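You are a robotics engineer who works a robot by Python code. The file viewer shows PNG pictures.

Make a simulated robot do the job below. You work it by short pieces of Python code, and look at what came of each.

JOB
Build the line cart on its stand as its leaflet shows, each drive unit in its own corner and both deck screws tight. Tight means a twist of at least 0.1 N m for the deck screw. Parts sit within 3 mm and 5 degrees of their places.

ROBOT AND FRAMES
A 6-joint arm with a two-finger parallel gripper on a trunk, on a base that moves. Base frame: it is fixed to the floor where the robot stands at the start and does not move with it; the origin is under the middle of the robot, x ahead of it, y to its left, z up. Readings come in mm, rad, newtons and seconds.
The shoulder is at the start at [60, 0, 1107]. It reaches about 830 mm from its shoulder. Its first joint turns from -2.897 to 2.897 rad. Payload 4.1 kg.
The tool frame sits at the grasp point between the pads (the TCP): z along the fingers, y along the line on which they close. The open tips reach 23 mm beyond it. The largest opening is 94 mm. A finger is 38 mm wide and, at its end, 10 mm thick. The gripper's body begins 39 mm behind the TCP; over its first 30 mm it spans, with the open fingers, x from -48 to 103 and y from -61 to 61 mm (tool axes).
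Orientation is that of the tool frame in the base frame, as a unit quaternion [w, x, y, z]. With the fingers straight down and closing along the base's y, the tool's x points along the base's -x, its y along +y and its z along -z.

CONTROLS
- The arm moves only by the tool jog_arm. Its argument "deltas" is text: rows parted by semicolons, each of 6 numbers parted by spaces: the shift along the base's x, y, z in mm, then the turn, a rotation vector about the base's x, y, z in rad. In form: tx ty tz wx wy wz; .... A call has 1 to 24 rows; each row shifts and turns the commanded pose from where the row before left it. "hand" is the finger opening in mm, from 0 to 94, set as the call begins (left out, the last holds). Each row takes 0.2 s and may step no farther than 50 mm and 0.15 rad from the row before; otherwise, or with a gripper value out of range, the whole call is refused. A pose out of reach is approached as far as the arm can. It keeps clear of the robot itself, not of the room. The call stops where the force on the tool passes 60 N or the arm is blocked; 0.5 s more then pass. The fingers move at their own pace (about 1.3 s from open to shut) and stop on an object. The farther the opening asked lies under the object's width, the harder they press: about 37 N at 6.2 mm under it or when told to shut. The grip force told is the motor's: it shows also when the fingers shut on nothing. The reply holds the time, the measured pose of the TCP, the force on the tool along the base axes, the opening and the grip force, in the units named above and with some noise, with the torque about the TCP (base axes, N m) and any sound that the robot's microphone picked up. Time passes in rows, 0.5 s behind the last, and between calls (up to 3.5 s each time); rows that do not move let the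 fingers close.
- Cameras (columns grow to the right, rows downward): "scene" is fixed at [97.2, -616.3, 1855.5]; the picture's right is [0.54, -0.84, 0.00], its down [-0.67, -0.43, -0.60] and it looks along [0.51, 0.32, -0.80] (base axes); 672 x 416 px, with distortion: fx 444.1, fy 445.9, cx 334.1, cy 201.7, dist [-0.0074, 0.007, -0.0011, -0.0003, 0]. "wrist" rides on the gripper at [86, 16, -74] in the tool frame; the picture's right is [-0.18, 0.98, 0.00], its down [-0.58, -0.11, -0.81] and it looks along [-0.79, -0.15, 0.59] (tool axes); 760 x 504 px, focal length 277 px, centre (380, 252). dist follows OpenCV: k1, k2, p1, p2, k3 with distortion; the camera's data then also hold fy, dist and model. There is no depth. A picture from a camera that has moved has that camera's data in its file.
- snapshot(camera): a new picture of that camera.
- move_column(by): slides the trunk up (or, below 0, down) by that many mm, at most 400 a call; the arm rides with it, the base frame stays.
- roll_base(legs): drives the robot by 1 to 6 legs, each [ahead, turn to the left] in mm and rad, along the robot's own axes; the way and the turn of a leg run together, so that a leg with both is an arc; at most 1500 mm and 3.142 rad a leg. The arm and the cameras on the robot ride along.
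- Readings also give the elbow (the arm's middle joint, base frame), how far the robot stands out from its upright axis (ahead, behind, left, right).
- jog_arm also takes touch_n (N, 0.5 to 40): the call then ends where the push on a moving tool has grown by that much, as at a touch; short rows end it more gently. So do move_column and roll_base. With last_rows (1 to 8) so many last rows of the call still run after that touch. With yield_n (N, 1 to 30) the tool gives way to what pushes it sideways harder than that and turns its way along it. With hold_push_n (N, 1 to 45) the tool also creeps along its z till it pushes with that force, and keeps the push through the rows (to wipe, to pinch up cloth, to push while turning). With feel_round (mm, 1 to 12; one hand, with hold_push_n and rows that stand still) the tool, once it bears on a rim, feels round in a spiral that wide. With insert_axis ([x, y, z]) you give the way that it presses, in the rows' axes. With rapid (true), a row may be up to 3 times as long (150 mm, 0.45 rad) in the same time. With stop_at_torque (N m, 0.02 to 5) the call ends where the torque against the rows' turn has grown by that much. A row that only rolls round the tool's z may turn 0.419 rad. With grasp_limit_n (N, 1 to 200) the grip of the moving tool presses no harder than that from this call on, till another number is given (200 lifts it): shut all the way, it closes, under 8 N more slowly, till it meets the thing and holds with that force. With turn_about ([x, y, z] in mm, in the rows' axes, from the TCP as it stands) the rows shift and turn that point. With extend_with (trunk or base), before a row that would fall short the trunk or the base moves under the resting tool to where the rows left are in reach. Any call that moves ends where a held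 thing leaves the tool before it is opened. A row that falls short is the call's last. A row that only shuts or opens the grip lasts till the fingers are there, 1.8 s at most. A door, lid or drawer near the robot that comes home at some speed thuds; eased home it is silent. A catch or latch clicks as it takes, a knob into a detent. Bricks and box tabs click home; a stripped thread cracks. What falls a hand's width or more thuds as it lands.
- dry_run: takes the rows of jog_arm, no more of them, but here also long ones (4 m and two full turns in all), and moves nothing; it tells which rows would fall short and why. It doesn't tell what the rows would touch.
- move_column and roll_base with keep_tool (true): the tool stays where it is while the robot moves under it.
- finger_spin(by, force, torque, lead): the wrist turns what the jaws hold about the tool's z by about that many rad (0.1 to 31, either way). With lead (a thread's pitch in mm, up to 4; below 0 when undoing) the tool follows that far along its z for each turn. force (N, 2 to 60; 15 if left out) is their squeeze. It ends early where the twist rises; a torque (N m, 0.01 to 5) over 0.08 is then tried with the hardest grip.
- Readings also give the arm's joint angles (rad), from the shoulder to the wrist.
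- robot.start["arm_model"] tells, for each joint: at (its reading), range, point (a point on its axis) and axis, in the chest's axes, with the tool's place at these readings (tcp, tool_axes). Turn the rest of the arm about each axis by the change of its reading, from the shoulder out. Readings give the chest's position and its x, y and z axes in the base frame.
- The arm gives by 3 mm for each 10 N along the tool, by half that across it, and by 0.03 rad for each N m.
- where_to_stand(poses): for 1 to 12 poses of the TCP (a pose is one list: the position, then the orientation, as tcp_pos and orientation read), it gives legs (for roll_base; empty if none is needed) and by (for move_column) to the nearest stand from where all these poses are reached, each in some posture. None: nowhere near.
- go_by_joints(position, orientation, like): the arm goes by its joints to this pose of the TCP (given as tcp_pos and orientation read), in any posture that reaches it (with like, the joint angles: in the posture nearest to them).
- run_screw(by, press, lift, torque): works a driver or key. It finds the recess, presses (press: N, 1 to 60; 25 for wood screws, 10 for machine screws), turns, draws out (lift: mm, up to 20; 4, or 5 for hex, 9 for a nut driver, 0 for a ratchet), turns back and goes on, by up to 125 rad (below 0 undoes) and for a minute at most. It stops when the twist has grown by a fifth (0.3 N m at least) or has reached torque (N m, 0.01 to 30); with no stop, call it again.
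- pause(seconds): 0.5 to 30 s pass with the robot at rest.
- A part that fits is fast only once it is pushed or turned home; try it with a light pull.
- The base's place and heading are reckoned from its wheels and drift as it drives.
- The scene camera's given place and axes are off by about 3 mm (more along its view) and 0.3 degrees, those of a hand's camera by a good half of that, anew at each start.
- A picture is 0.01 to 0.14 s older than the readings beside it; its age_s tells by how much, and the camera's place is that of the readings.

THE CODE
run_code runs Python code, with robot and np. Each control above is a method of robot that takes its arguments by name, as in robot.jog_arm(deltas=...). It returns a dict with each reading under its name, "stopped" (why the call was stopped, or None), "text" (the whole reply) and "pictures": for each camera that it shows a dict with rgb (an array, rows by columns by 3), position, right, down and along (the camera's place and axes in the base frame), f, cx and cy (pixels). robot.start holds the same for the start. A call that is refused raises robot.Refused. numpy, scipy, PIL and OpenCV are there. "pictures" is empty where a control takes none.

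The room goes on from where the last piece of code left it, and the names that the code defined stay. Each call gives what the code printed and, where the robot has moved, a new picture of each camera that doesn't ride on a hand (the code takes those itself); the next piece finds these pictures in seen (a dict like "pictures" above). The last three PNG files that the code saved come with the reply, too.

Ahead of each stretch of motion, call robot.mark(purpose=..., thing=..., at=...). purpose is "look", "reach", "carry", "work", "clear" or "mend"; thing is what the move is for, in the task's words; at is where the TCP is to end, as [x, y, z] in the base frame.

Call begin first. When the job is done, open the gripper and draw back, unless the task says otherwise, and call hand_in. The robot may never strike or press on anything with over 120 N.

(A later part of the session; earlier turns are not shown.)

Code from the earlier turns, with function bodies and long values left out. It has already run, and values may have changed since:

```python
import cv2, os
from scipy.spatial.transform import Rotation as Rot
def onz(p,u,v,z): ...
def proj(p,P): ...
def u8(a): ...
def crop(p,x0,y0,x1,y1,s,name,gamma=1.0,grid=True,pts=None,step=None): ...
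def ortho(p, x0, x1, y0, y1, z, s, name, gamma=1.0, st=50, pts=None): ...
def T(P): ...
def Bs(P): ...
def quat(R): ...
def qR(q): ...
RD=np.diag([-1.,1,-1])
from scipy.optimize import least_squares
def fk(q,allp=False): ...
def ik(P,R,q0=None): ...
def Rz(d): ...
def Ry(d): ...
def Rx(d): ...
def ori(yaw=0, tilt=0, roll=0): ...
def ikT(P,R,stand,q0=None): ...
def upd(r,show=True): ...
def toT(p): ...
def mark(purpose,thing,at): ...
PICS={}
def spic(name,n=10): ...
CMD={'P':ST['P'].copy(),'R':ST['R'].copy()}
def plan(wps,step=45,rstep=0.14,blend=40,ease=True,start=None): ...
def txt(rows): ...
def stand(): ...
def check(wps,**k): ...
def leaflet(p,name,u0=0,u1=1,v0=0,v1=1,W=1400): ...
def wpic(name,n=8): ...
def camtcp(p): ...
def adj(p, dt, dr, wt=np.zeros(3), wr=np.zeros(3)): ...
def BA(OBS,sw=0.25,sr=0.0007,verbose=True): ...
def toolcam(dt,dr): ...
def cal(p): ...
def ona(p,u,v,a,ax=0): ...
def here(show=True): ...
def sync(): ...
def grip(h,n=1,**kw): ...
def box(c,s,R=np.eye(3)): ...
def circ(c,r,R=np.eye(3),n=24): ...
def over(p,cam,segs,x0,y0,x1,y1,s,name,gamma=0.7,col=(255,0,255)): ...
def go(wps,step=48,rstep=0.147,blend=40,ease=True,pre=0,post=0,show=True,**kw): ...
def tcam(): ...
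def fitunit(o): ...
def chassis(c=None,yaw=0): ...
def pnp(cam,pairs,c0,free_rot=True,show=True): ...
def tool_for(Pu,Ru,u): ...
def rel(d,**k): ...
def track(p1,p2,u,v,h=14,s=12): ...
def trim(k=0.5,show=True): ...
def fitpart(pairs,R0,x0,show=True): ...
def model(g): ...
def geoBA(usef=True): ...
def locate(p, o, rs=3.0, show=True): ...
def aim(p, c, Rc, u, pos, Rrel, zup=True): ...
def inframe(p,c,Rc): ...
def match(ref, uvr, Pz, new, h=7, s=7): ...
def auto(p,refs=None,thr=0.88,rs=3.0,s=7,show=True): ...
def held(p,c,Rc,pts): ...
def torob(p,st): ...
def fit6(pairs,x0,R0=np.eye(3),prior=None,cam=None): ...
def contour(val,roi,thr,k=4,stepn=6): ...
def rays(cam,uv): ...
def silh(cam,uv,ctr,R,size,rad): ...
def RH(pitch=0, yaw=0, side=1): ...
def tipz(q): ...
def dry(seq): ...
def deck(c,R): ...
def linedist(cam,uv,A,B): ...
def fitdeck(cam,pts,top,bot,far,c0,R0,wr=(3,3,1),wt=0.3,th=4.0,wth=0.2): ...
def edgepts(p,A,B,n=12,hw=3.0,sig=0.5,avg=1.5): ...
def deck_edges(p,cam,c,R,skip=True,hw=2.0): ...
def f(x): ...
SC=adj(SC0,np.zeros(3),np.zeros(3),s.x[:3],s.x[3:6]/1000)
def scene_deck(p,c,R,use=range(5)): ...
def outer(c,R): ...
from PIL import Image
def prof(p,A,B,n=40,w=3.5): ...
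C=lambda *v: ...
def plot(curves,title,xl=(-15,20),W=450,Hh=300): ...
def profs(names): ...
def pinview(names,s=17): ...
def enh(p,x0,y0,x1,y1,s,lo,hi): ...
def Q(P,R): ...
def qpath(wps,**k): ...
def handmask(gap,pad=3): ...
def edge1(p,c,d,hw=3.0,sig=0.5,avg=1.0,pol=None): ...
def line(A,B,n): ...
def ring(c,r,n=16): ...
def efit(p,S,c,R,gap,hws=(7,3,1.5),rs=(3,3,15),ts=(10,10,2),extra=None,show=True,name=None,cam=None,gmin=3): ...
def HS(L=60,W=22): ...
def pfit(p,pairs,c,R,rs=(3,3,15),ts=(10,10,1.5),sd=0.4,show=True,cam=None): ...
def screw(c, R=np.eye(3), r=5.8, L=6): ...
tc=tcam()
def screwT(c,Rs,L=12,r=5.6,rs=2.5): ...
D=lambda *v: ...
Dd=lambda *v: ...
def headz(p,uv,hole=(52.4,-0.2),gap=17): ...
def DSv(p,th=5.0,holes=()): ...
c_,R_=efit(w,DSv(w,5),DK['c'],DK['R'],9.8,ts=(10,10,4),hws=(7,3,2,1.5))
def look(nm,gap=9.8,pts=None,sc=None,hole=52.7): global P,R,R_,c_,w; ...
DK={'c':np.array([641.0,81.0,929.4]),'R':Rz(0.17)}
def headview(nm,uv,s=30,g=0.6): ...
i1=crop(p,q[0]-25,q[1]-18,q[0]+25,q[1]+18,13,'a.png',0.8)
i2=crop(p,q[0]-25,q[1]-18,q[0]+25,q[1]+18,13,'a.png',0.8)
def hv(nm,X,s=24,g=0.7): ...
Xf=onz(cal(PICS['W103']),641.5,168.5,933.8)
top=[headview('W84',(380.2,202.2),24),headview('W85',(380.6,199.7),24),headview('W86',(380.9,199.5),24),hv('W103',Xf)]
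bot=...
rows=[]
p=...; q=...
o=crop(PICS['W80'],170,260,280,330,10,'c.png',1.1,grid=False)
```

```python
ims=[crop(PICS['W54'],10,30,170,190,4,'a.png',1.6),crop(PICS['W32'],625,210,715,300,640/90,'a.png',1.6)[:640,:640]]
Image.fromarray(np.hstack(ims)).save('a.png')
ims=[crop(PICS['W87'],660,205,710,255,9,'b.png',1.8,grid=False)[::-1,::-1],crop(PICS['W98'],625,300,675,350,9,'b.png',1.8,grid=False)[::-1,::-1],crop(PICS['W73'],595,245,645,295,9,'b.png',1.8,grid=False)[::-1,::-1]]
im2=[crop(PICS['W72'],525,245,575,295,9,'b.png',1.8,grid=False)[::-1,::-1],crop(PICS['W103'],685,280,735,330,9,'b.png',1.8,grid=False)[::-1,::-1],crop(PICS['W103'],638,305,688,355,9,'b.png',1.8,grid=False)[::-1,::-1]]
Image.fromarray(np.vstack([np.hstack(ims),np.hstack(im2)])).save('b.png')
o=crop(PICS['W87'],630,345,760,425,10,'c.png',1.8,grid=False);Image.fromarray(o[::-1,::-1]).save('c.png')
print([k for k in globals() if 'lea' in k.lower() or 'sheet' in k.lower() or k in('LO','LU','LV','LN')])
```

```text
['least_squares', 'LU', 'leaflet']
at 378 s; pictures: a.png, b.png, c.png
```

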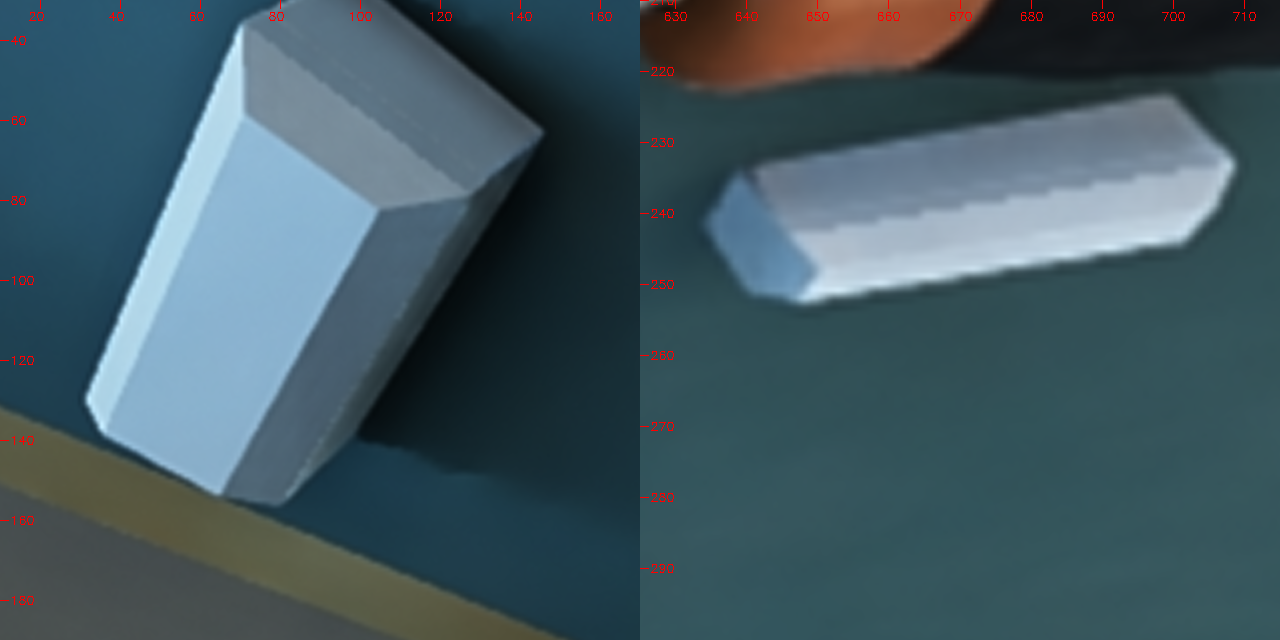

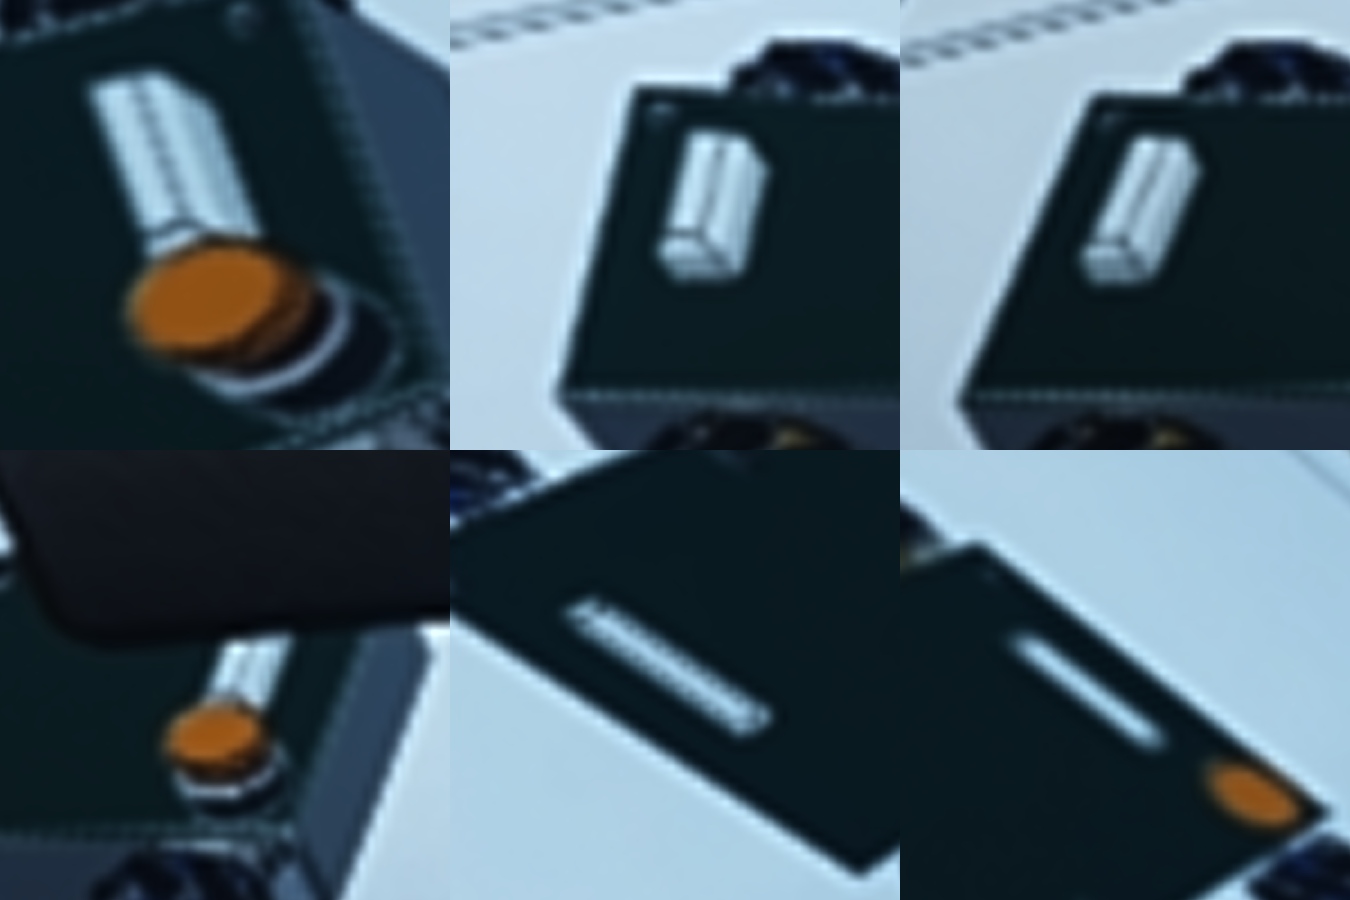

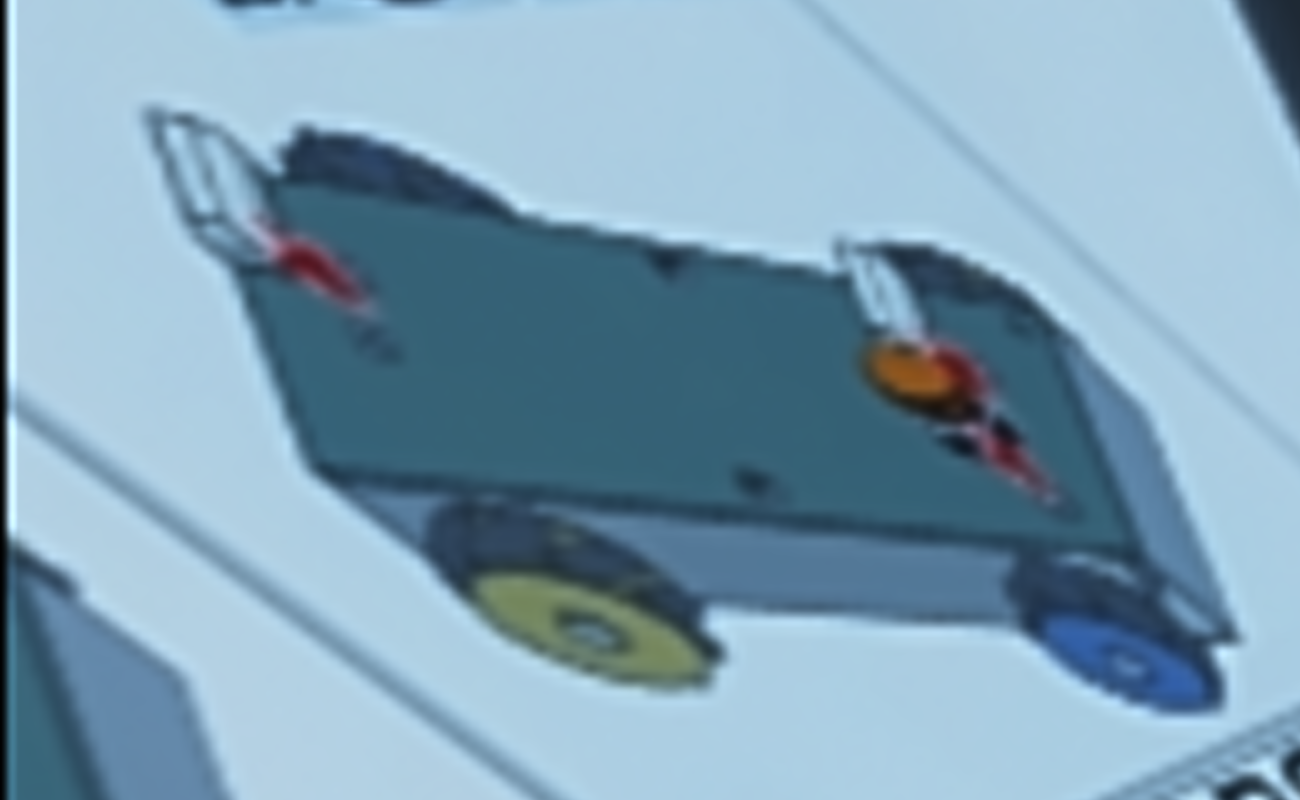

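```python
def barpts(L,W,H1,H,l,wd):
    o={}
    for sx in(-1,1):
        for sy in(-1,1):
            o[(sx,sy,0)]=np.array([sx*L/2,sy*W/2,0]);o[(sx,sy,1)]=np.array([sx*L/2,sy*W/2,H1]);o[(sx,sy,2)]=np.array([sx*l/2,sy*wd/2,H])
    return o
cm=cal(PICS['W54'])
obs={(-1,-1,2):(71.3,58.5),(-1,1,2):(104.5,82.3),(1,1,2):(65.3,153.7),(1,-1,2):(36,138.3),(-1,-1,1):(70.3,36),(-1,1,1):(127,78.5),(1,1,1):(81,156),(1,-1,1):(31.5,130),(-1,1,0):(145.7,62.7),(1,1,0):(99,139.5)}
def f(x):
    Bp=barpts(*x[3:9]);return np.concatenate([proj(cm,Rz(x[2])@Bp[k]+[x[0],x[1],861])-uv for k,uv in obs.items()])
s_=least_squares(f,[636,-429,-100,55,16,12,16,48,10]);print(s_.x,np.round(s_.fun,1),cm['position'])
BD=s_.x[3:9].copy();B2=s_.x[:3].copy()
def bar(c,R,BD_=None):
    Bp=barpts(*(BD if BD_ is None else BD_));S=[];ks=[(-1,-1),(-1,1),(1,1),(1,-1)]
    for i in range(4):
        for l in range(3):
            S.append((Bp[ks[i]+(l,)],Bp[ks[i-1]+(l,)]))
            if l: S.append((Bp[ks[i]+(l,)],Bp[ks[i]+(l-1,)]))
    return [(c+R@a,c+R@b) for a,b in S]
ims=[crop(PICS['W92'],660,235,750,295,7,'a.png',1.5),crop(PICS['W84'],600,240,690,300,7,'a.png',0.7)]
im2=[crop(PICS['W73'],135,250,225,310,7,'a.png',1.5),crop(PICS['W86'],610,290,700,350,7,'a.png',1.5)]
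Image.fromarray(np.vstack([np.hstack(ims),np.hstack(im2)])).save('a.png')
```

```text
[ 642.07 -423.1  -104.12   49.37   13.93   12.28   16.68   43.54    7.92] [-0.4 -0.2 -0.1 -0.  -0.   0.1  0.5  0.1 -0.2 -0.3  0.1  0.2 -0.6  0.3  0.6 -0.2  0.4  0.5 -0.5 -0.4] [ 691.63 -318.4   970.9 ]
at 378 s; pictures: a.png
```

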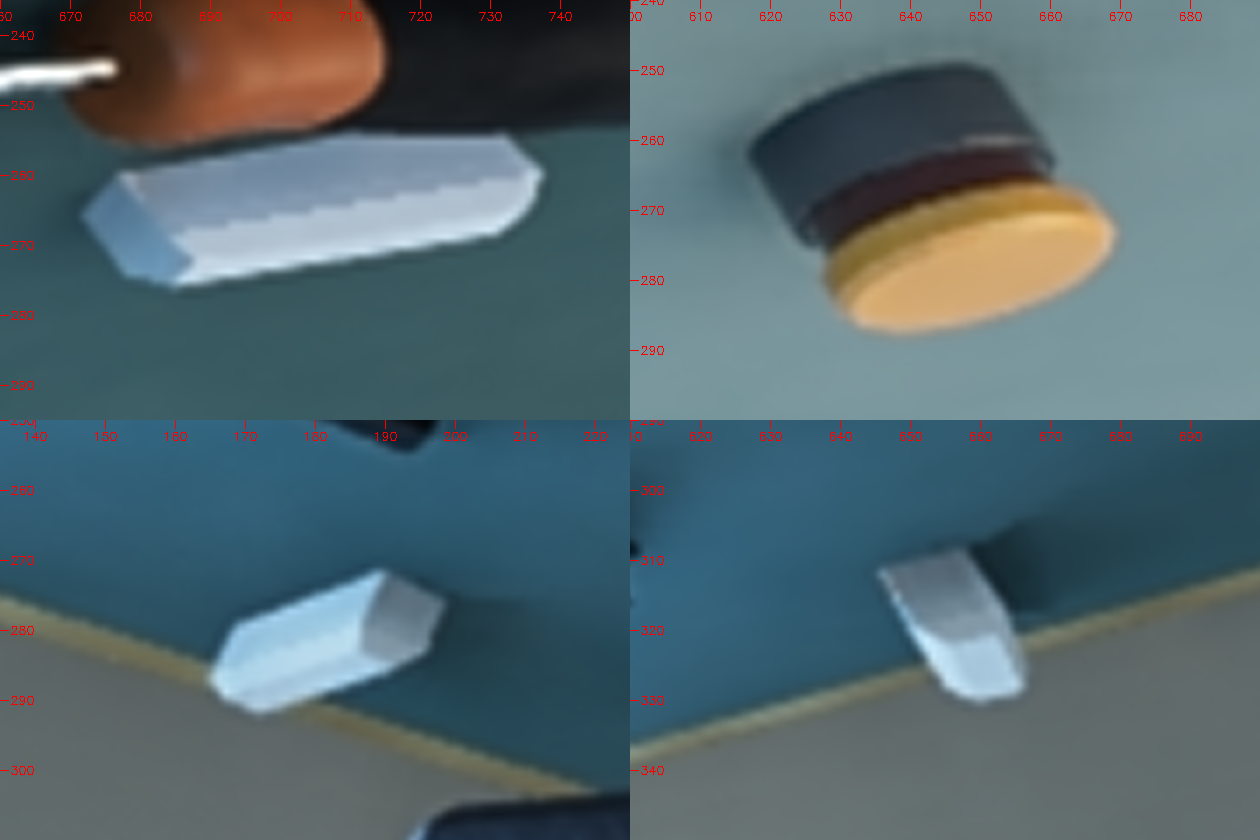

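```python
def barfit(p,obs,x0,z=861,freez=False,cam=None):
    cm=cam or cal(p);Bp=barpts(*BD)
    def f(x): return np.r_[np.concatenate([proj(cm,Rz(x[2])@Bp[k]+[x[0],x[1],z+x[3]])-uv for k,uv in obs.items()])/0.4,x[3]/(1.5 if freez else 0.01)]
    s_=least_squares(f,list(x0)+[0]);print('bar',s_.x,np.round(s_.fun[:-1]*0.4,1));return np.array([s_.x[0],s_.x[1],z+s_.x[3]]),s_.x[2]
b1c,b1y=barfit(PICS['W92'],{(-1,1,0):(677.5,259.5),(-1,-1,0):(671.8,265.7),(-1,1,1):(684.7,269),(-1,-1,1):(677.5,274.3),(-1,1,2):(687.5,272.2),(-1,-1,2):(685,276.2),(1,1,1):(737.5,259.3),(1,-1,2):(731.5,268.5)},[843,425,85],z=862.5)
b2c,b2y=barfit(PICS['W73'],{(-1,-1,0):(190,271.3),(-1,1,0):(198.5,276),(-1,1,1):(196,282.5),(1,-1,0):(168.5,279),(1,-1,1):(165,286.8),(1,1,2):(172.5,292)},[642,-425,-104])
cm=cal(PICS['W84'])
for z in(888,890,892,894): print(z,onz(cm,649.5,278.5,z))
print(onz(cm,634,251.3,860.5),onz(cm,617,262,860.5),onz(cm,652,250.5,860.5))
print(onz(SC,308.2,117,891))
for y in (b1y,b1y-180):
    q,e=ikT([b1c[0],b1c[1],887],ori(y),stand(),np.array([-0.7,1.4,0,0.6,0,1.1,-np.radians(y-30)]));print(y,q,e)
o=ortho(cal(PICS['W92'])|{'rgb':PICS['W92']['rgb']},720,940,240,500,872,3.5,'a.png',1.0,st=20)
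o=ortho(SC|{'rgb':PICS['S16']['rgb']},720,940,240,500,874,3.5,'b.png',1.0,st=20)
```

```text
bar [844.45 425.56  99.46   0.  ] [-0.4  0.5  0.1  0.2 -0.7 -0.5  0.9 -0.   0.8  0.2 -0.  -0.5 -0.2  0.2 -0.4 -0.4]
bar [ 638.41 -428.5  -104.95    0.  ] [-0.   0.1  0.2 -0.1 -0.5  0.5  0.3  0.2  0.2 -0.5 -0.2 -0.4]
888 [895.22 320.79 888.  ]
890 [891.17 317.64 890.  ]
892 [887.12 314.5  892.  ]
894 [883.08 311.35 894.  ]
[884.94 315.13 860.5 ] [903.79 307.55 860.5 ] [886.91 332.85 860.5 ]
[891.13 324.41 891.  ]
99.4629881623934 [-0.69  1.33  0.    0.75  0.    1.06 -1.2 ] 6.1984692330237815e-12
-80.5370118376066 [-0.69  1.33  0.    0.75  0.    1.06  1.94] 6.336470292656809e-12
at 378 s; pictures: a.png, b.png
```

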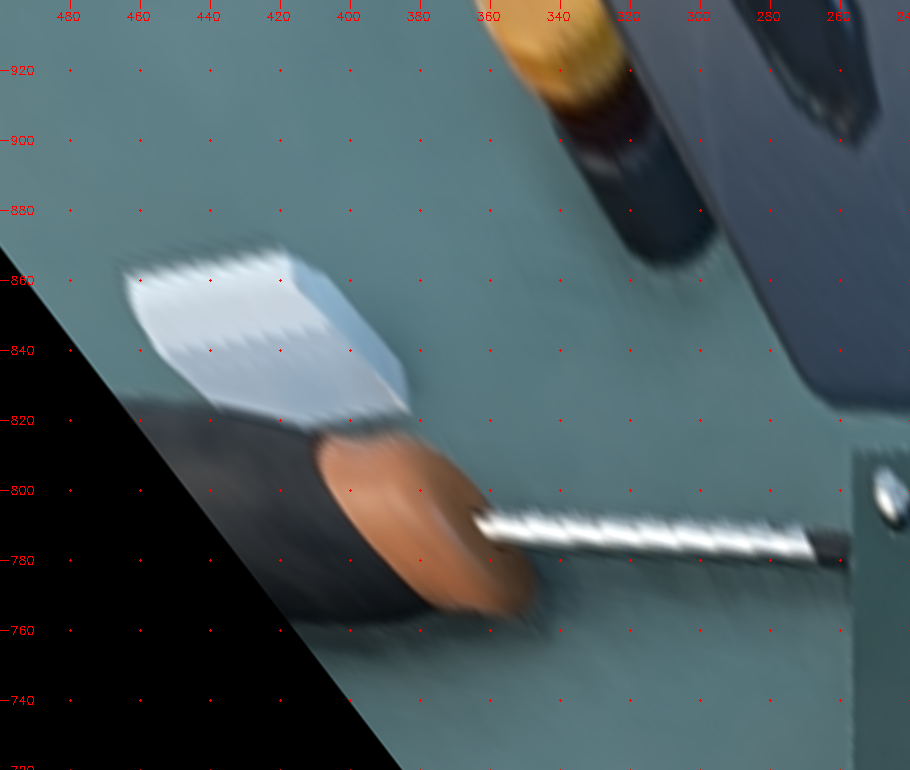

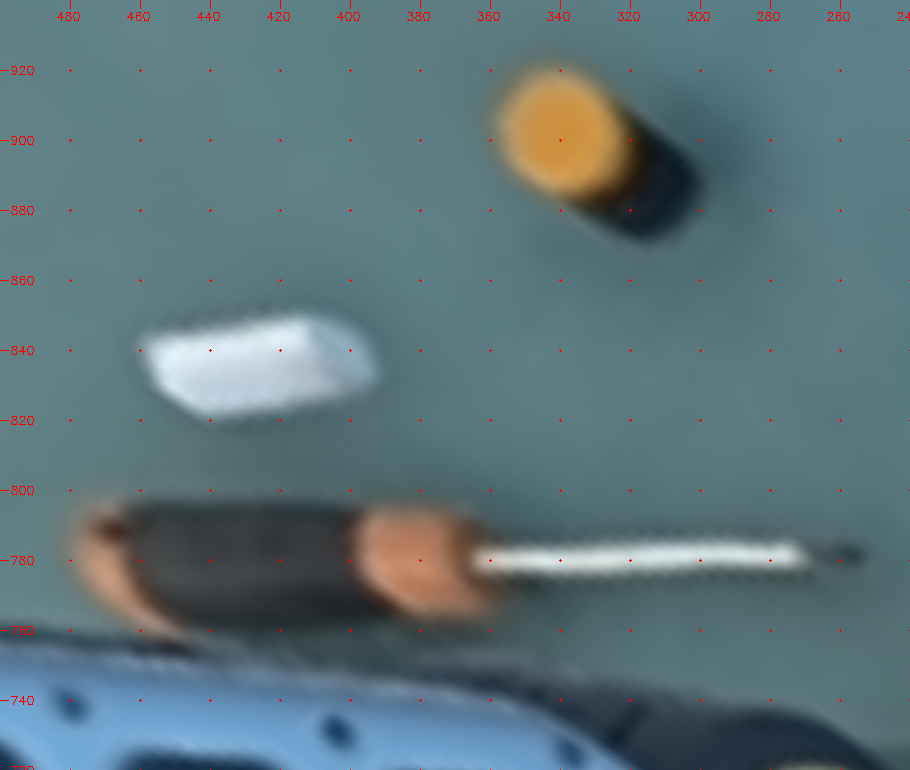

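```python
tgt=np.array([843,424.5,918])
wps=[(CMD['P']+[0,0,26],None),([720,250,985],ori(-82)),(tgt+[-4,-5,32],ori(-80.5)),(tgt,None)]
check(wps);dry(wps)
mark('reach','left light bar',[843,424.5,887])
r=go(wps,pre=2,post=2,hand=27)
w=wpic('W104',16);P,R=camtcp(w);print(P)
over(w,cal(w),bar(np.array([843,424.5,861]),Rz(99.5)),300,110,460,240,4.2,'a.png',1.2);i1=np.array(Image.open('a.png'))
crop(w,340,120,420,220,9,'b.png',1.5)
crop(w,0,0,760,320,1.8,'c.png',0.8)
```

```text
rows 12 maxerr 0.0 qmin [-0.69  0.27  0.    0.82 -0.03  0.4   1.49] qmax [-0.07  1.25  0.    2.47  0.    1.08  1.94] qend [-0.69  1.25  0.    0.82  0.    1.08  1.94]
every row is in reach
t 382.1 P [840.39 426.09 918.4 ] z [-0.  0. -1.] yaw -80.45 F [0.51 0.06 0.  ] M [-0.   -0.03  0.  ] gap 26.9 gf 0.2 stop None
    mean force : [0.04, 0.36, -0.54]
    joints allow a turn about the tool's z of : [1.047, -4.887]
    stops so far : 1, the hardest at 85 N
[841.3  426.25 917.75]
at 382 s; pictures: scene, a.png, b.png, c.png
```

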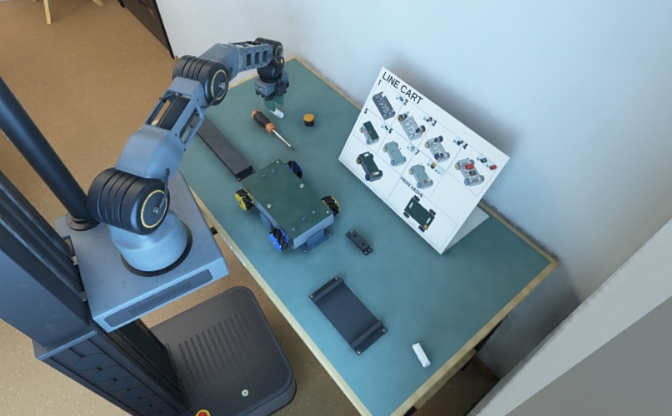

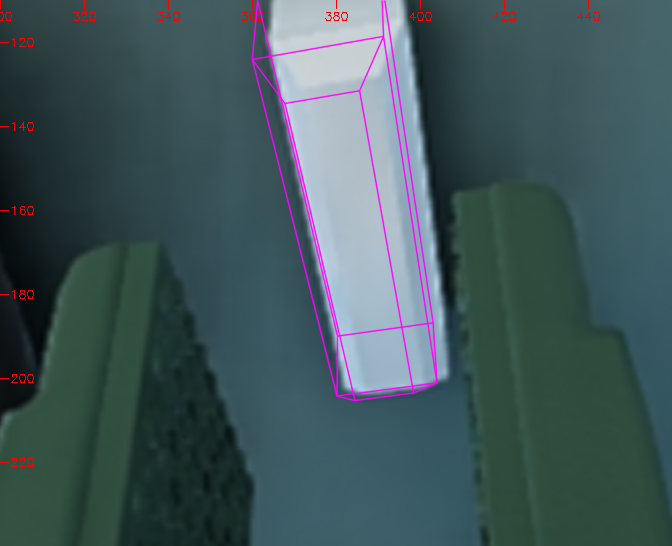

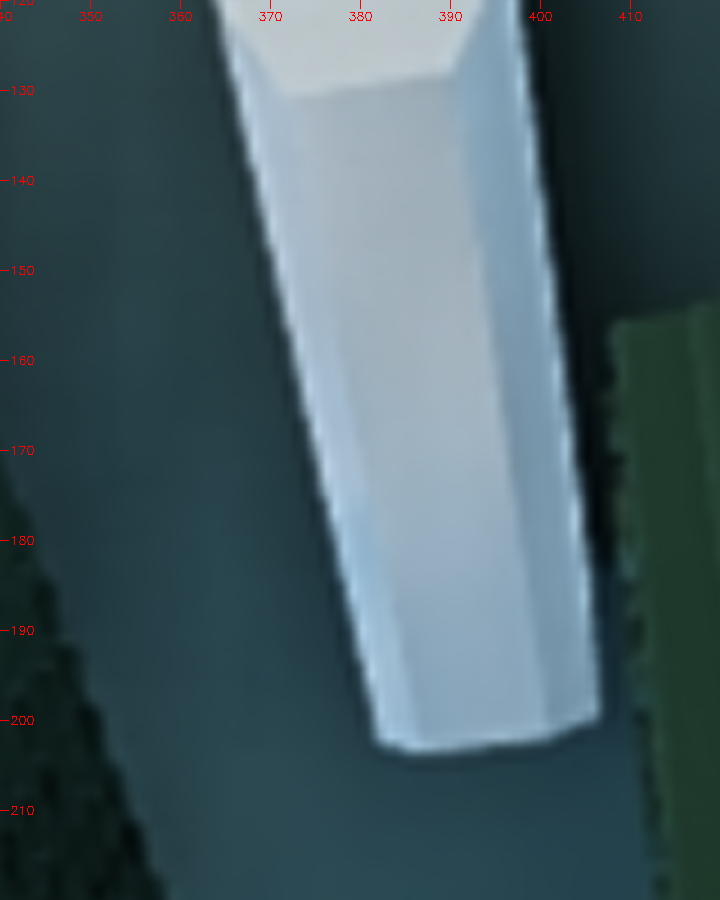

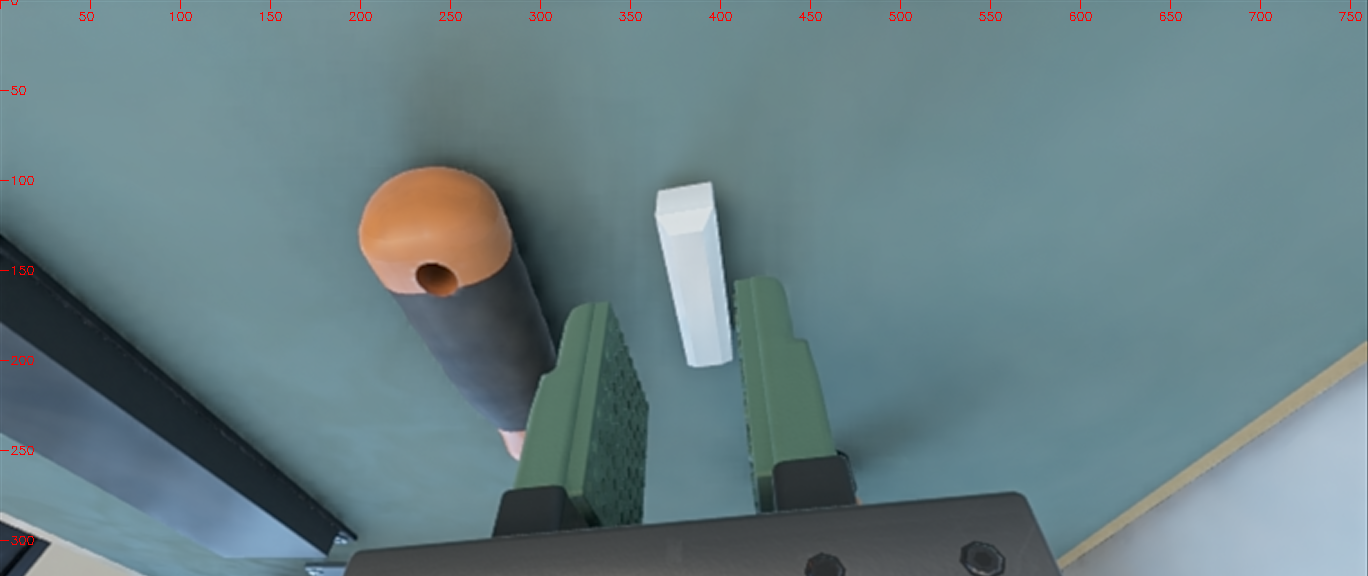

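```python
crop(w,355,95,405,140,14,'b.png',2.0)
obs={(-1,-1,2):(372,131),(-1,1,2):(390.2,128),(1,-1,1):(381.7,202.6),(1,1,1):(407,199.5),(1,-1,2):(387.3,204),(1,1,2):(401,202.3),(-1,-1,0):(365.5,105.5),(-1,1,0):(395,100.6),(-1,-1,1):(364,120),(-1,1,1):(396.5,114.3)}
b1c,b1y=barfit(w,obs,[843,425,-80],freez=True)
over(w,cal(w),bar(b1c,Rz(b1y)),340,90,430,215,8,'a.png',1.6)
# joint fit of the size with W54
obs54={(-1,-1,2):(71.3,58.5),(-1,1,2):(104.5,82.3),(1,1,2):(65.3,153.7),(1,-1,2):(36,138.3),(-1,-1,1):(70.3,36),(-1,1,1):(127,78.5),(1,1,1):(81,156),(1,-1,1):(31.5,130),(-1,1,0):(145.7,62.7),(1,1,0):(99,139.5)}
def f(x):
    Bp=barpts(*x[8:14])
    return np.r_[np.concatenate([proj(cal(PICS['W54']),Rz(x[2])@Bp[k]+[x[0],x[1],861+x[3]])-uv for k,uv in obs54.items()]+[proj(cal(w),Rz(x[6])@Bp[k]+[x[4],x[5],861+x[7]])-uv for k,uv in obs.items()])/0.4,x[3],x[7]]
s_=least_squares(f,[642,-423,-104,0,844,426,-80,0]+list(BD));print(s_.x,np.round(s_.fun*0.4,1))
```

```text
bar [844.7  426.95 -81.34   1.39] [ 0.  -0.3  0.1 -0.2  0.7  0.1 -0.3  0.3 -0.4 -0.2  0.1 -0.2 -0.4  0.2  0.4 -0.   0.1 -0.1 -0.3  0.3]
[ 641.77 -423.72 -104.13   -0.67  844.71  426.42  -81.34    0.57   49.66   14.03   12.36   16.84   43.79    7.94] [-0.4 -0.1 -0.2 -0.  -0.1  0.1  0.5  0.2 -0.1 -0.3  0.2  0.2 -0.5  0.2  0.6 -0.2  0.5  0.5 -0.4 -0.4  0.  -0.2  0.1 -0.1  0.7  0.  -0.3  0.2 -0.4
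 -0.2  0.1 -0.2 -0.4  0.2  0.4 -0.1  0.1 -0.1 -0.3  0.3 -0.3  0.2]
at 382 s; pictures: b.png, a.png
```

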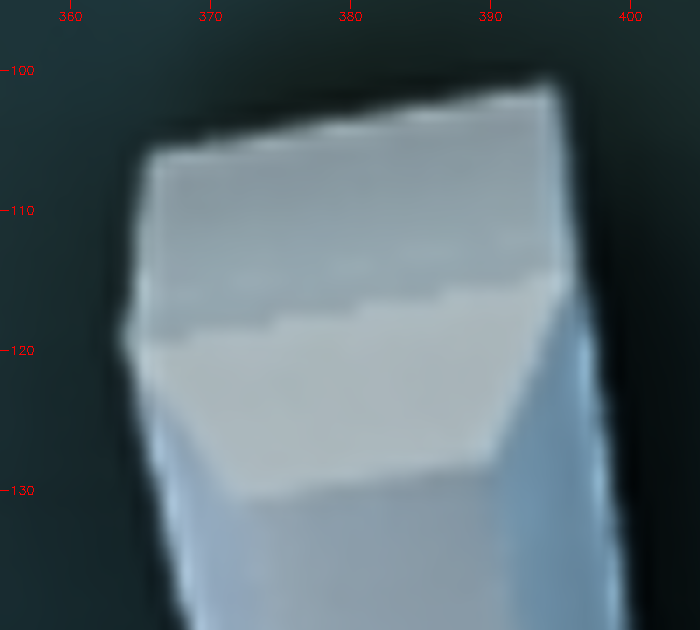

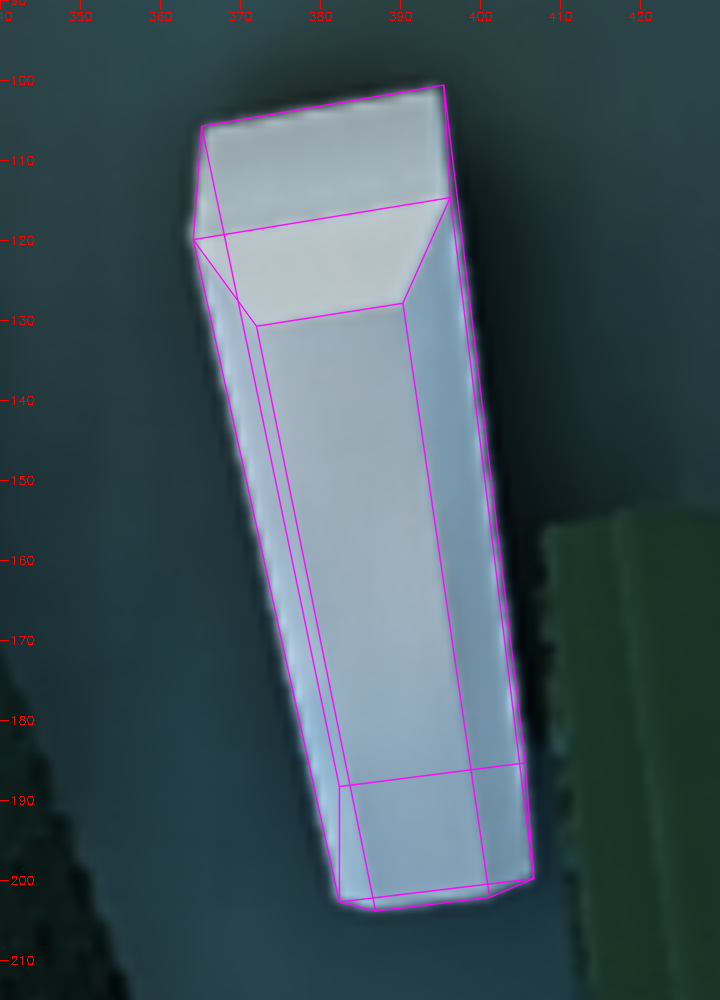

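```python
BD=s_.x[8:14].copy()
tg=np.array([844.75,426.4,861.6+26.5]);d=tg-P;print(d)
mark('reach','left light bar',CMD['P']+d)
Rg=Rz(-0.85)@CMD['R']
r=go([(CMD['P']+d*[1,1,0.4],Rg),(CMD['P']+d,None)],step=13,blend=4,ease=False,post=1)
w=wpic('W105',16);P,R=camtcp(w);print(P)
if abs(T(r['contact_force'])[2])<3:
    r=grip(0,1)
    w=wpic('W106',16);P,R=camtcp(w);print(P)
RB=RD.T
ims=[]
for nm in('W105','W106'):
    over(PICS[nm],tc,bar(np.array([0,0,26.5]),RB),335,115,425,255,7,'a.png',1.4);ims.append(np.array(Image.open('a.png')))
Image.fromarray(np.hstack(ims)).save('a.png')
Image.fromarray(np.hstack([crop(PICS[nm],335,115,425,255,7,'b.png',1.4) for nm in('W105','W106')])).save('b.png')
```

```text
[  3.45   0.15 -29.65]
t 383.1 P [845.1  425.52 887.6 ] z [-0.  0. -1.] yaw -81.34 F [-0.28  0.54 -0.1 ] M [ 0.   -0.01  0.  ] gap 26.9 gf 0.1 stop None
    joints allow a turn about the tool's z of : [1.047, -4.887]
    stops so far : 1, the hardest at 85 N
[845.15 425.79 888.65]
t 384.1 P [844.94 425.68 887.3 ] z [-0.  0. -1.] yaw -81.34 F [ 0.64  0.95 -0.3 ] M [0.04 0.03 0.  ] gap 13.5 gf 37.2 stop None
    mean force : [0.14, -0.15, -0.08]
    joints allow a turn about the tool's z of : [1.047, -4.887]
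    stops so far : 1, the hardest at 85 N
[845.07 426.08 888.34]
at 384 s; pictures: scene, a.png, b.png
```

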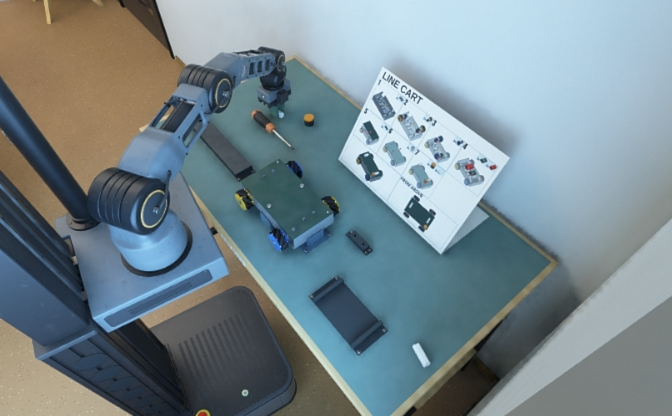

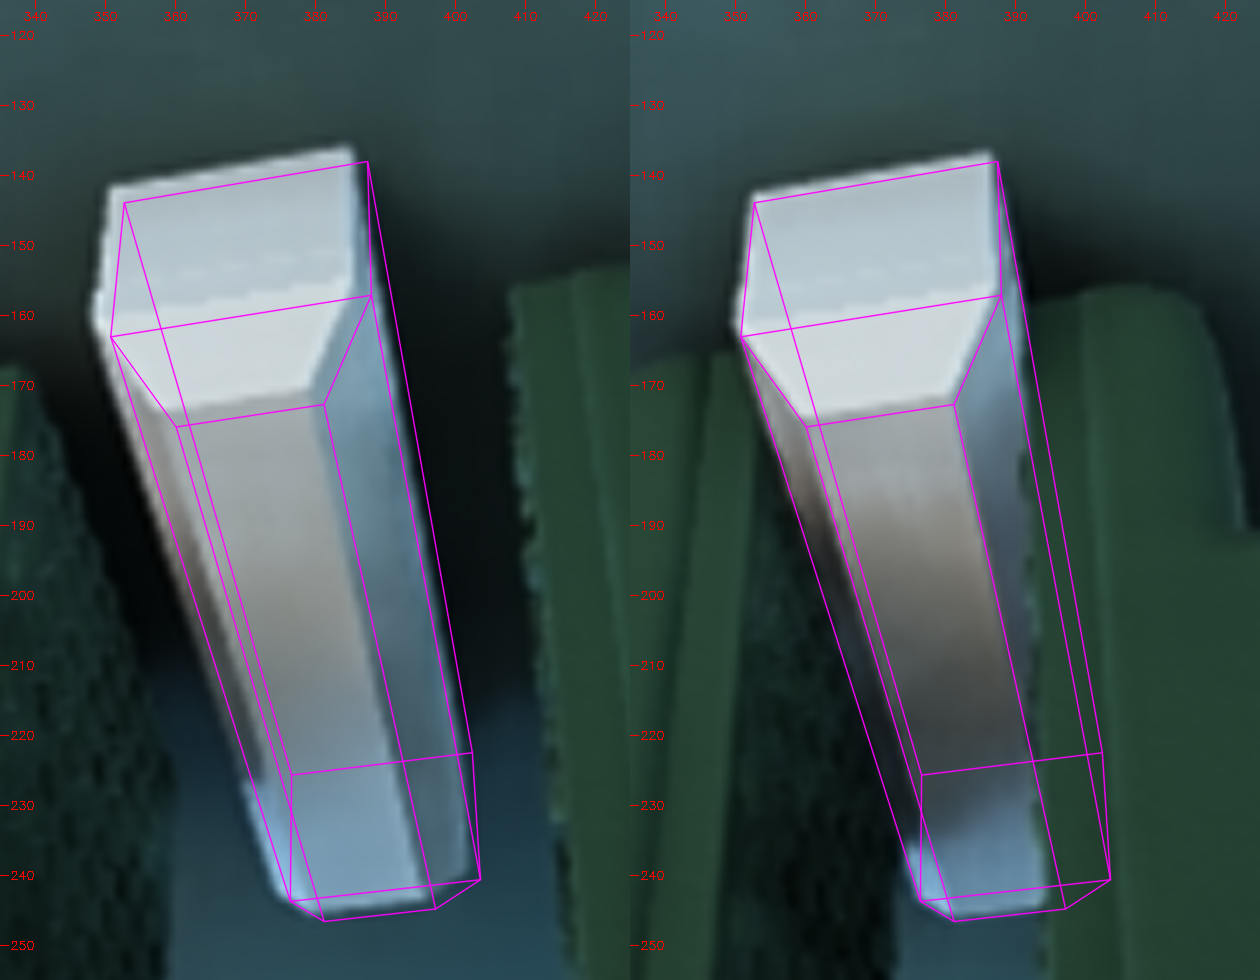

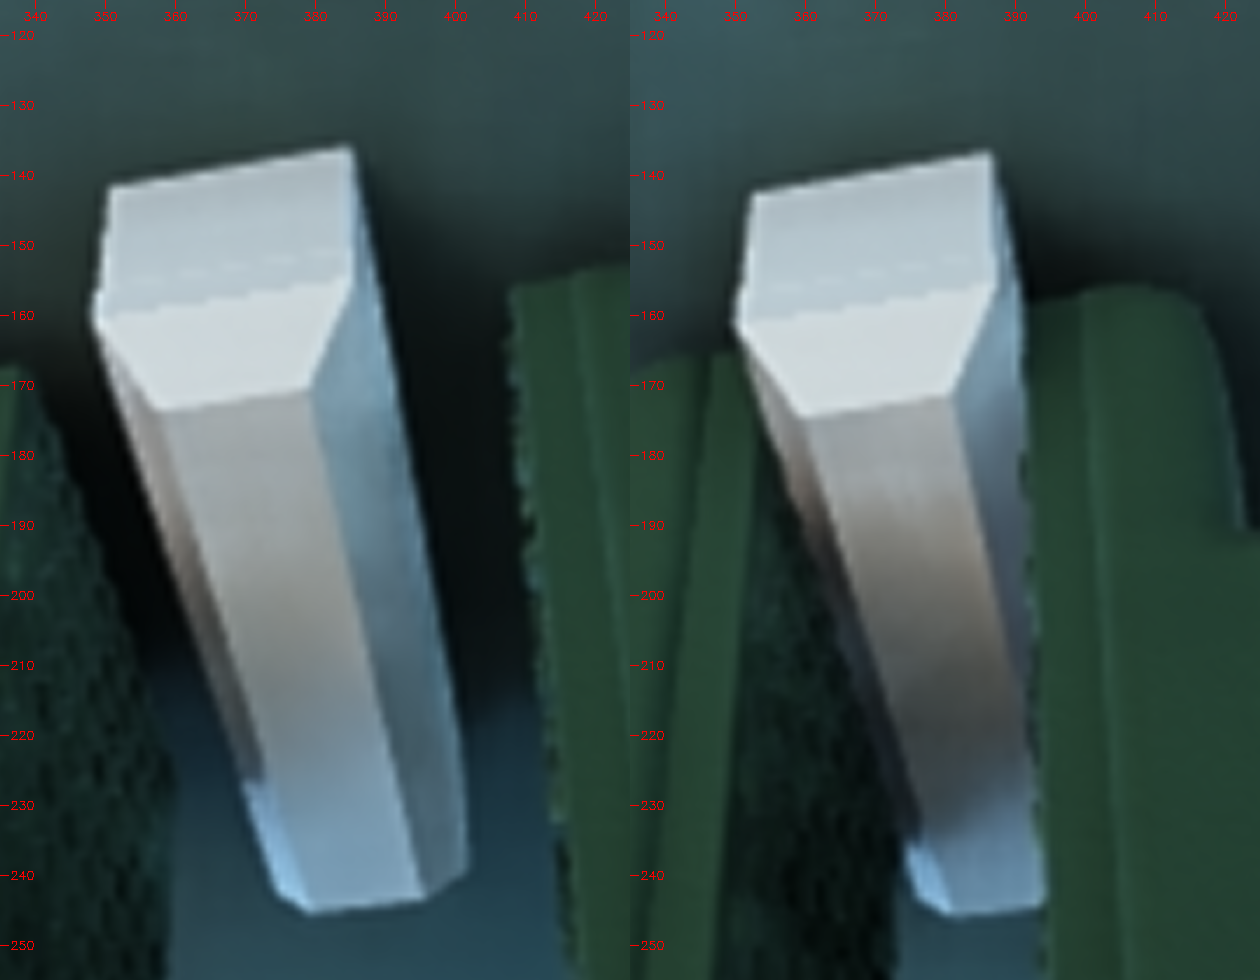

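```python
def inhand(obs,z0=27):
    Bp=barpts(*BD)
    def f(x):
        Rr=Rot.from_rotvec(x[3:]/1000).as_matrix()@RB
        return np.r_[np.concatenate([proj(tc,Rr@Bp[k]+x[:3])-uv for k,uv in obs.items()])/0.4,x[3:]/[5,5,5],(x[2]-z0)/0.7]
    s_=least_squares(f,[0,0,z0,0,0,0]);print('in hand',s_.x,np.round(s_.fun[:-4]*0.4,1));return s_.x[:3],Rot.from_rotvec(s_.x[3:]/1000).as_matrix()@RB
ub,Rb=inhand({(-1,-1,0):(352.2,142.2),(-1,1,0):(386.7,136.2),(-1,-1,1):(350,161.3),(-1,1,1):(387.5,155.3),(-1,-1,2):(359.7,174.8),(-1,1,2):(380.6,171.4),(1,-1,2):(380.5,246),(1,-1,1):(375.8,243)})
DC={}
for nm,holes in(('W73',(52.7,)),('W80',()),('W85',()),('W86',()),('W92',()),('W97',())):
    p=PICS[nm];cc,RR=efit(p,DSv(p,5,holes),DK['c'],DK['R'],18,ts=(10,10,4),hws=(6,3,2,1.5),show=False);DC[nm]=inframe(p,cc,RR)|{'rgb':p['rgb']}
for y,fn,names in((92,'a.png',('W80','W85','W86','W92','W97')),(-92,'b.png',('W73','W80','W85','W92'))):
    ims=[]
    for nm in names:
        o=ortho(DC[nm],-20,38,y-9,y+9,5,14,None,1.0,st=5);ims.append(np.clip((o.astype(float)-40)*1.8,0,255).astype(np.uint8))
    Image.fromarray(np.hstack(ims)).save(fn)
ims=[np.clip((ortho(DC[nm],-57,-33,-112.5,-88.5,z,14,None,1.0,st=5).astype(float)-40)*1.8,0,255).astype(np.uint8) for z in(5,6) for nm in('W73','W92','W97')]
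Image.fromarray(np.vstack([np.hstack(ims[:3]),np.hstack(ims[3:])])).save('c.png')
```

```text
in hand [ 0.76 -0.11 26.42  0.6   0.03  1.92] [-0.2  0.1  0.3  0.2  0.   0.2 -0.   0.2 -0.3 -0.4  0.1 -0.2  0.2 -0.2  0.  -0. ]
at 384 s; pictures: a.png, b.png, c.png
```

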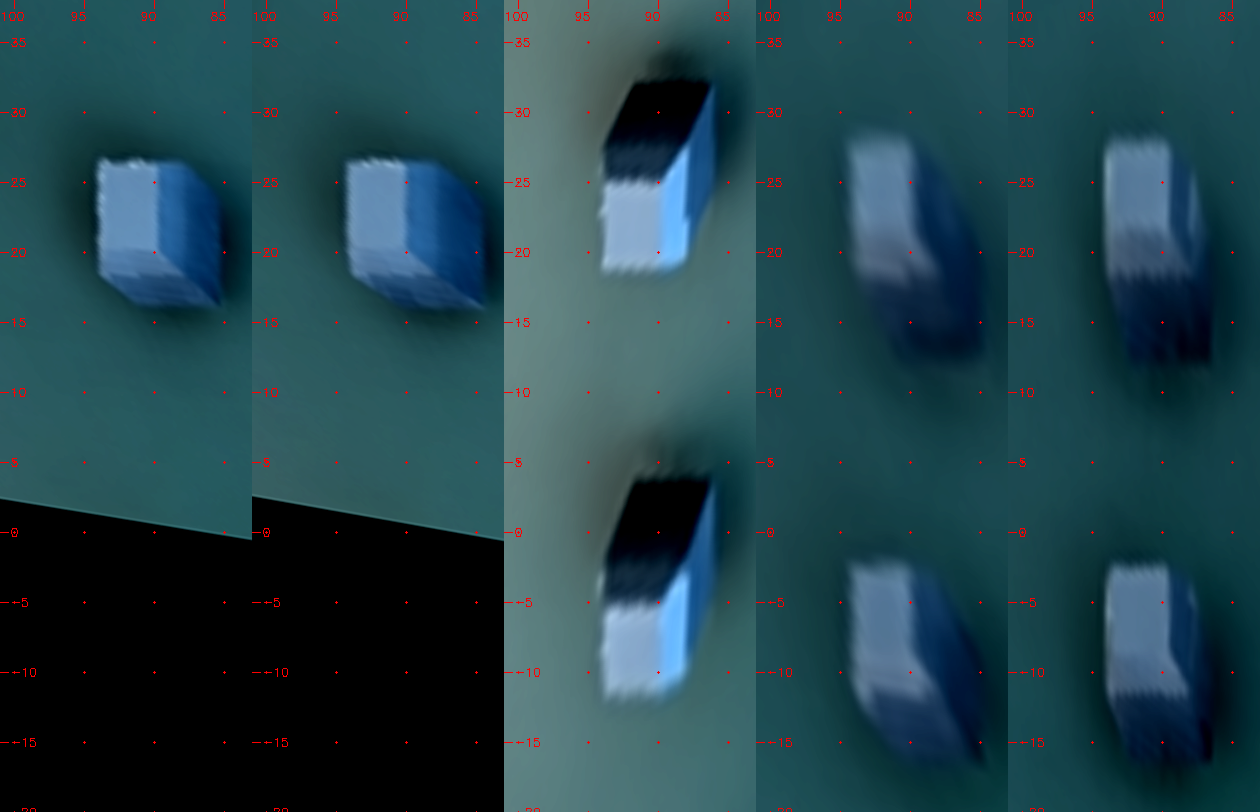

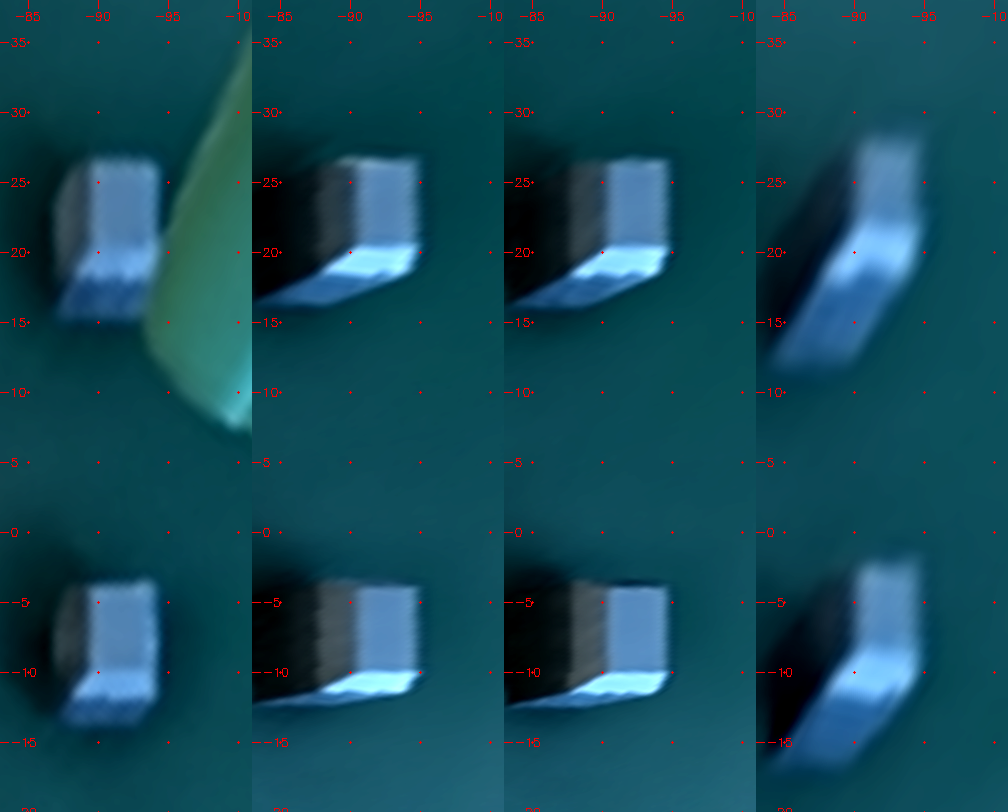

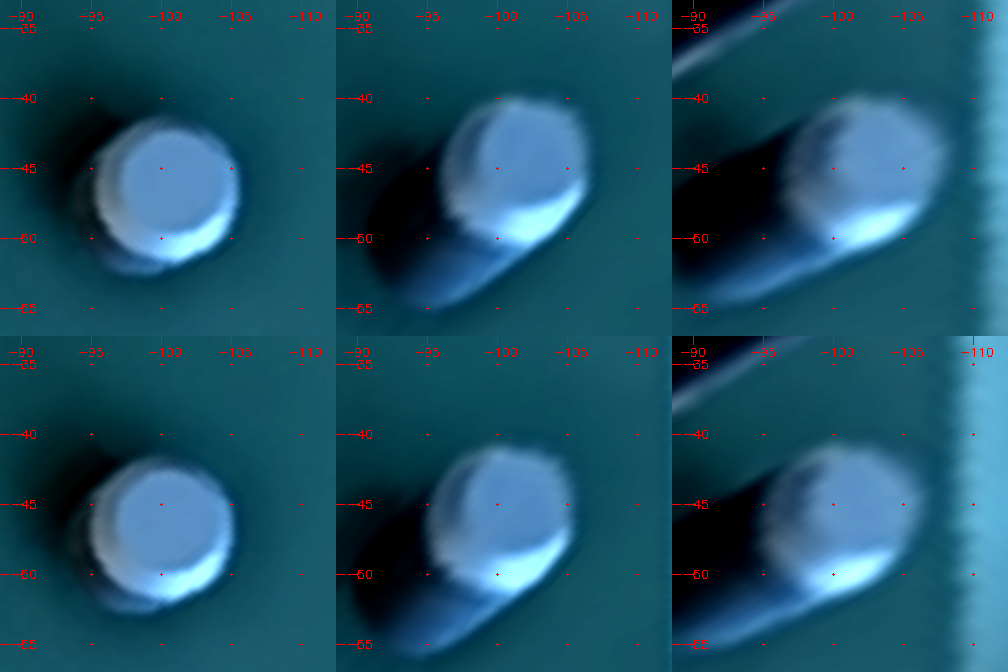

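```python
def deck(c,R):
    S=box(c+R@np.array([0,0,-2.5]),[129.4,240,5],R)
    for x,y in[(52.7,110.8),(52.7,-110.8)]: S+=circ(c+R@np.array([x,y,0]),3.4,R)
    for x in(-6.9,23.1):
        for y in(-91.4,91.4): S+=box(c+R@np.array([x,y,6.1]),[6,4,0.001],R)
    S+=circ(c+R@np.array([-46.05,-100.05,0]),5,R)+circ(c+R@np.array([-46.05,-100.05,7]),3.5,R)
    return S
DK={'c':np.array([641.0,81.3,929.5]),'R':Rz(-0.1)}
Ri=ori(-0.1)
tg=D(8.1,91.4,9.5)-Ri@ub
wps=[(CMD['P']+[0,0,45],None),([760,315,985],ori(-45)),(tg+[8,10,16],Ri),(tg,None)]
check(wps)
mark('carry','left light bar',tg-[0,0,9.5])
r=go(wps,post=3)
def lookb(nm,gap,u,Rh,model,target,box_=(250,60,520,270)):
    global w,P,R,c_,R_
    w=wpic(nm,16);P,R=camtcp(w)
    m=np.zeros((504,760),np.uint8);V=np.array([a for a,b in model(u,Rh)]);cv2.fillConvexPoly(m,cv2.convexHull(np.round(proj(tc,V)).astype(np.int32)),1);m=cv2.dilate(m,np.ones((9,9),np.uint8))
    c_,R_=efit(w,DSv(w),DK['c'],DK['R'],gap,ts=(10,10,2),hws=(7,3,2,1.5),extra=m)
    t=R_.T@(P+R@u-c_);rot=Rot.from_matrix(R_.T@R@Rh).as_rotvec()*1000
    print('part in deck',t,'off',t-target,'rot mrad',rot)
    over(w,cal(w),deck(c_,R_)+model(P+R@u,R@Rh),0,0,760,320,1.8,'a.png',0.8)
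    over(w,cal(w),deck(c_,R_)+model(P+R@u,R@Rh),*box_,4.5,'b.png',0.9)
    return t,rot
t,rot=lookb('W107',13.5,ub,Rb,bar,[8.1,91.4,0])
```

```text
rows 13 maxerr 0.0 qmin [-0.69  0.41  0.    0.78 -0.    0.47  0.19] qmax [-0.34  1.28  0.    2.24  0.    1.09  1.95] qend [-0.34  0.43  0.    2.24 -0.    0.47  0.19]
t 387.4 P [649.04 173.51 962.9 ] z [-0.   -0.01 -1.  ] yaw -0.04 F [-0.12  0.38  0.1 ] M [ 0.01 -0.01 -0.02] gap 13.5 gf 37.3 stop None
    mean force : [-0.23, 0.12, -0.33]
    joints allow a turn about the tool's z of : [2.793, -3.142]
    stops so far : 1, the hardest at 85 N
fit [641.59  82.48 929.43] rot mrad [-2.99  1.05 -2.01] n 70 med 0.23 out 13
part in deck [ 6.99 91.61  8.39] off [-1.11  0.21  8.39] rot mrad [-1.93  1.39  0.8 ]
at 387 s; pictures: scene, a.png, b.png
```

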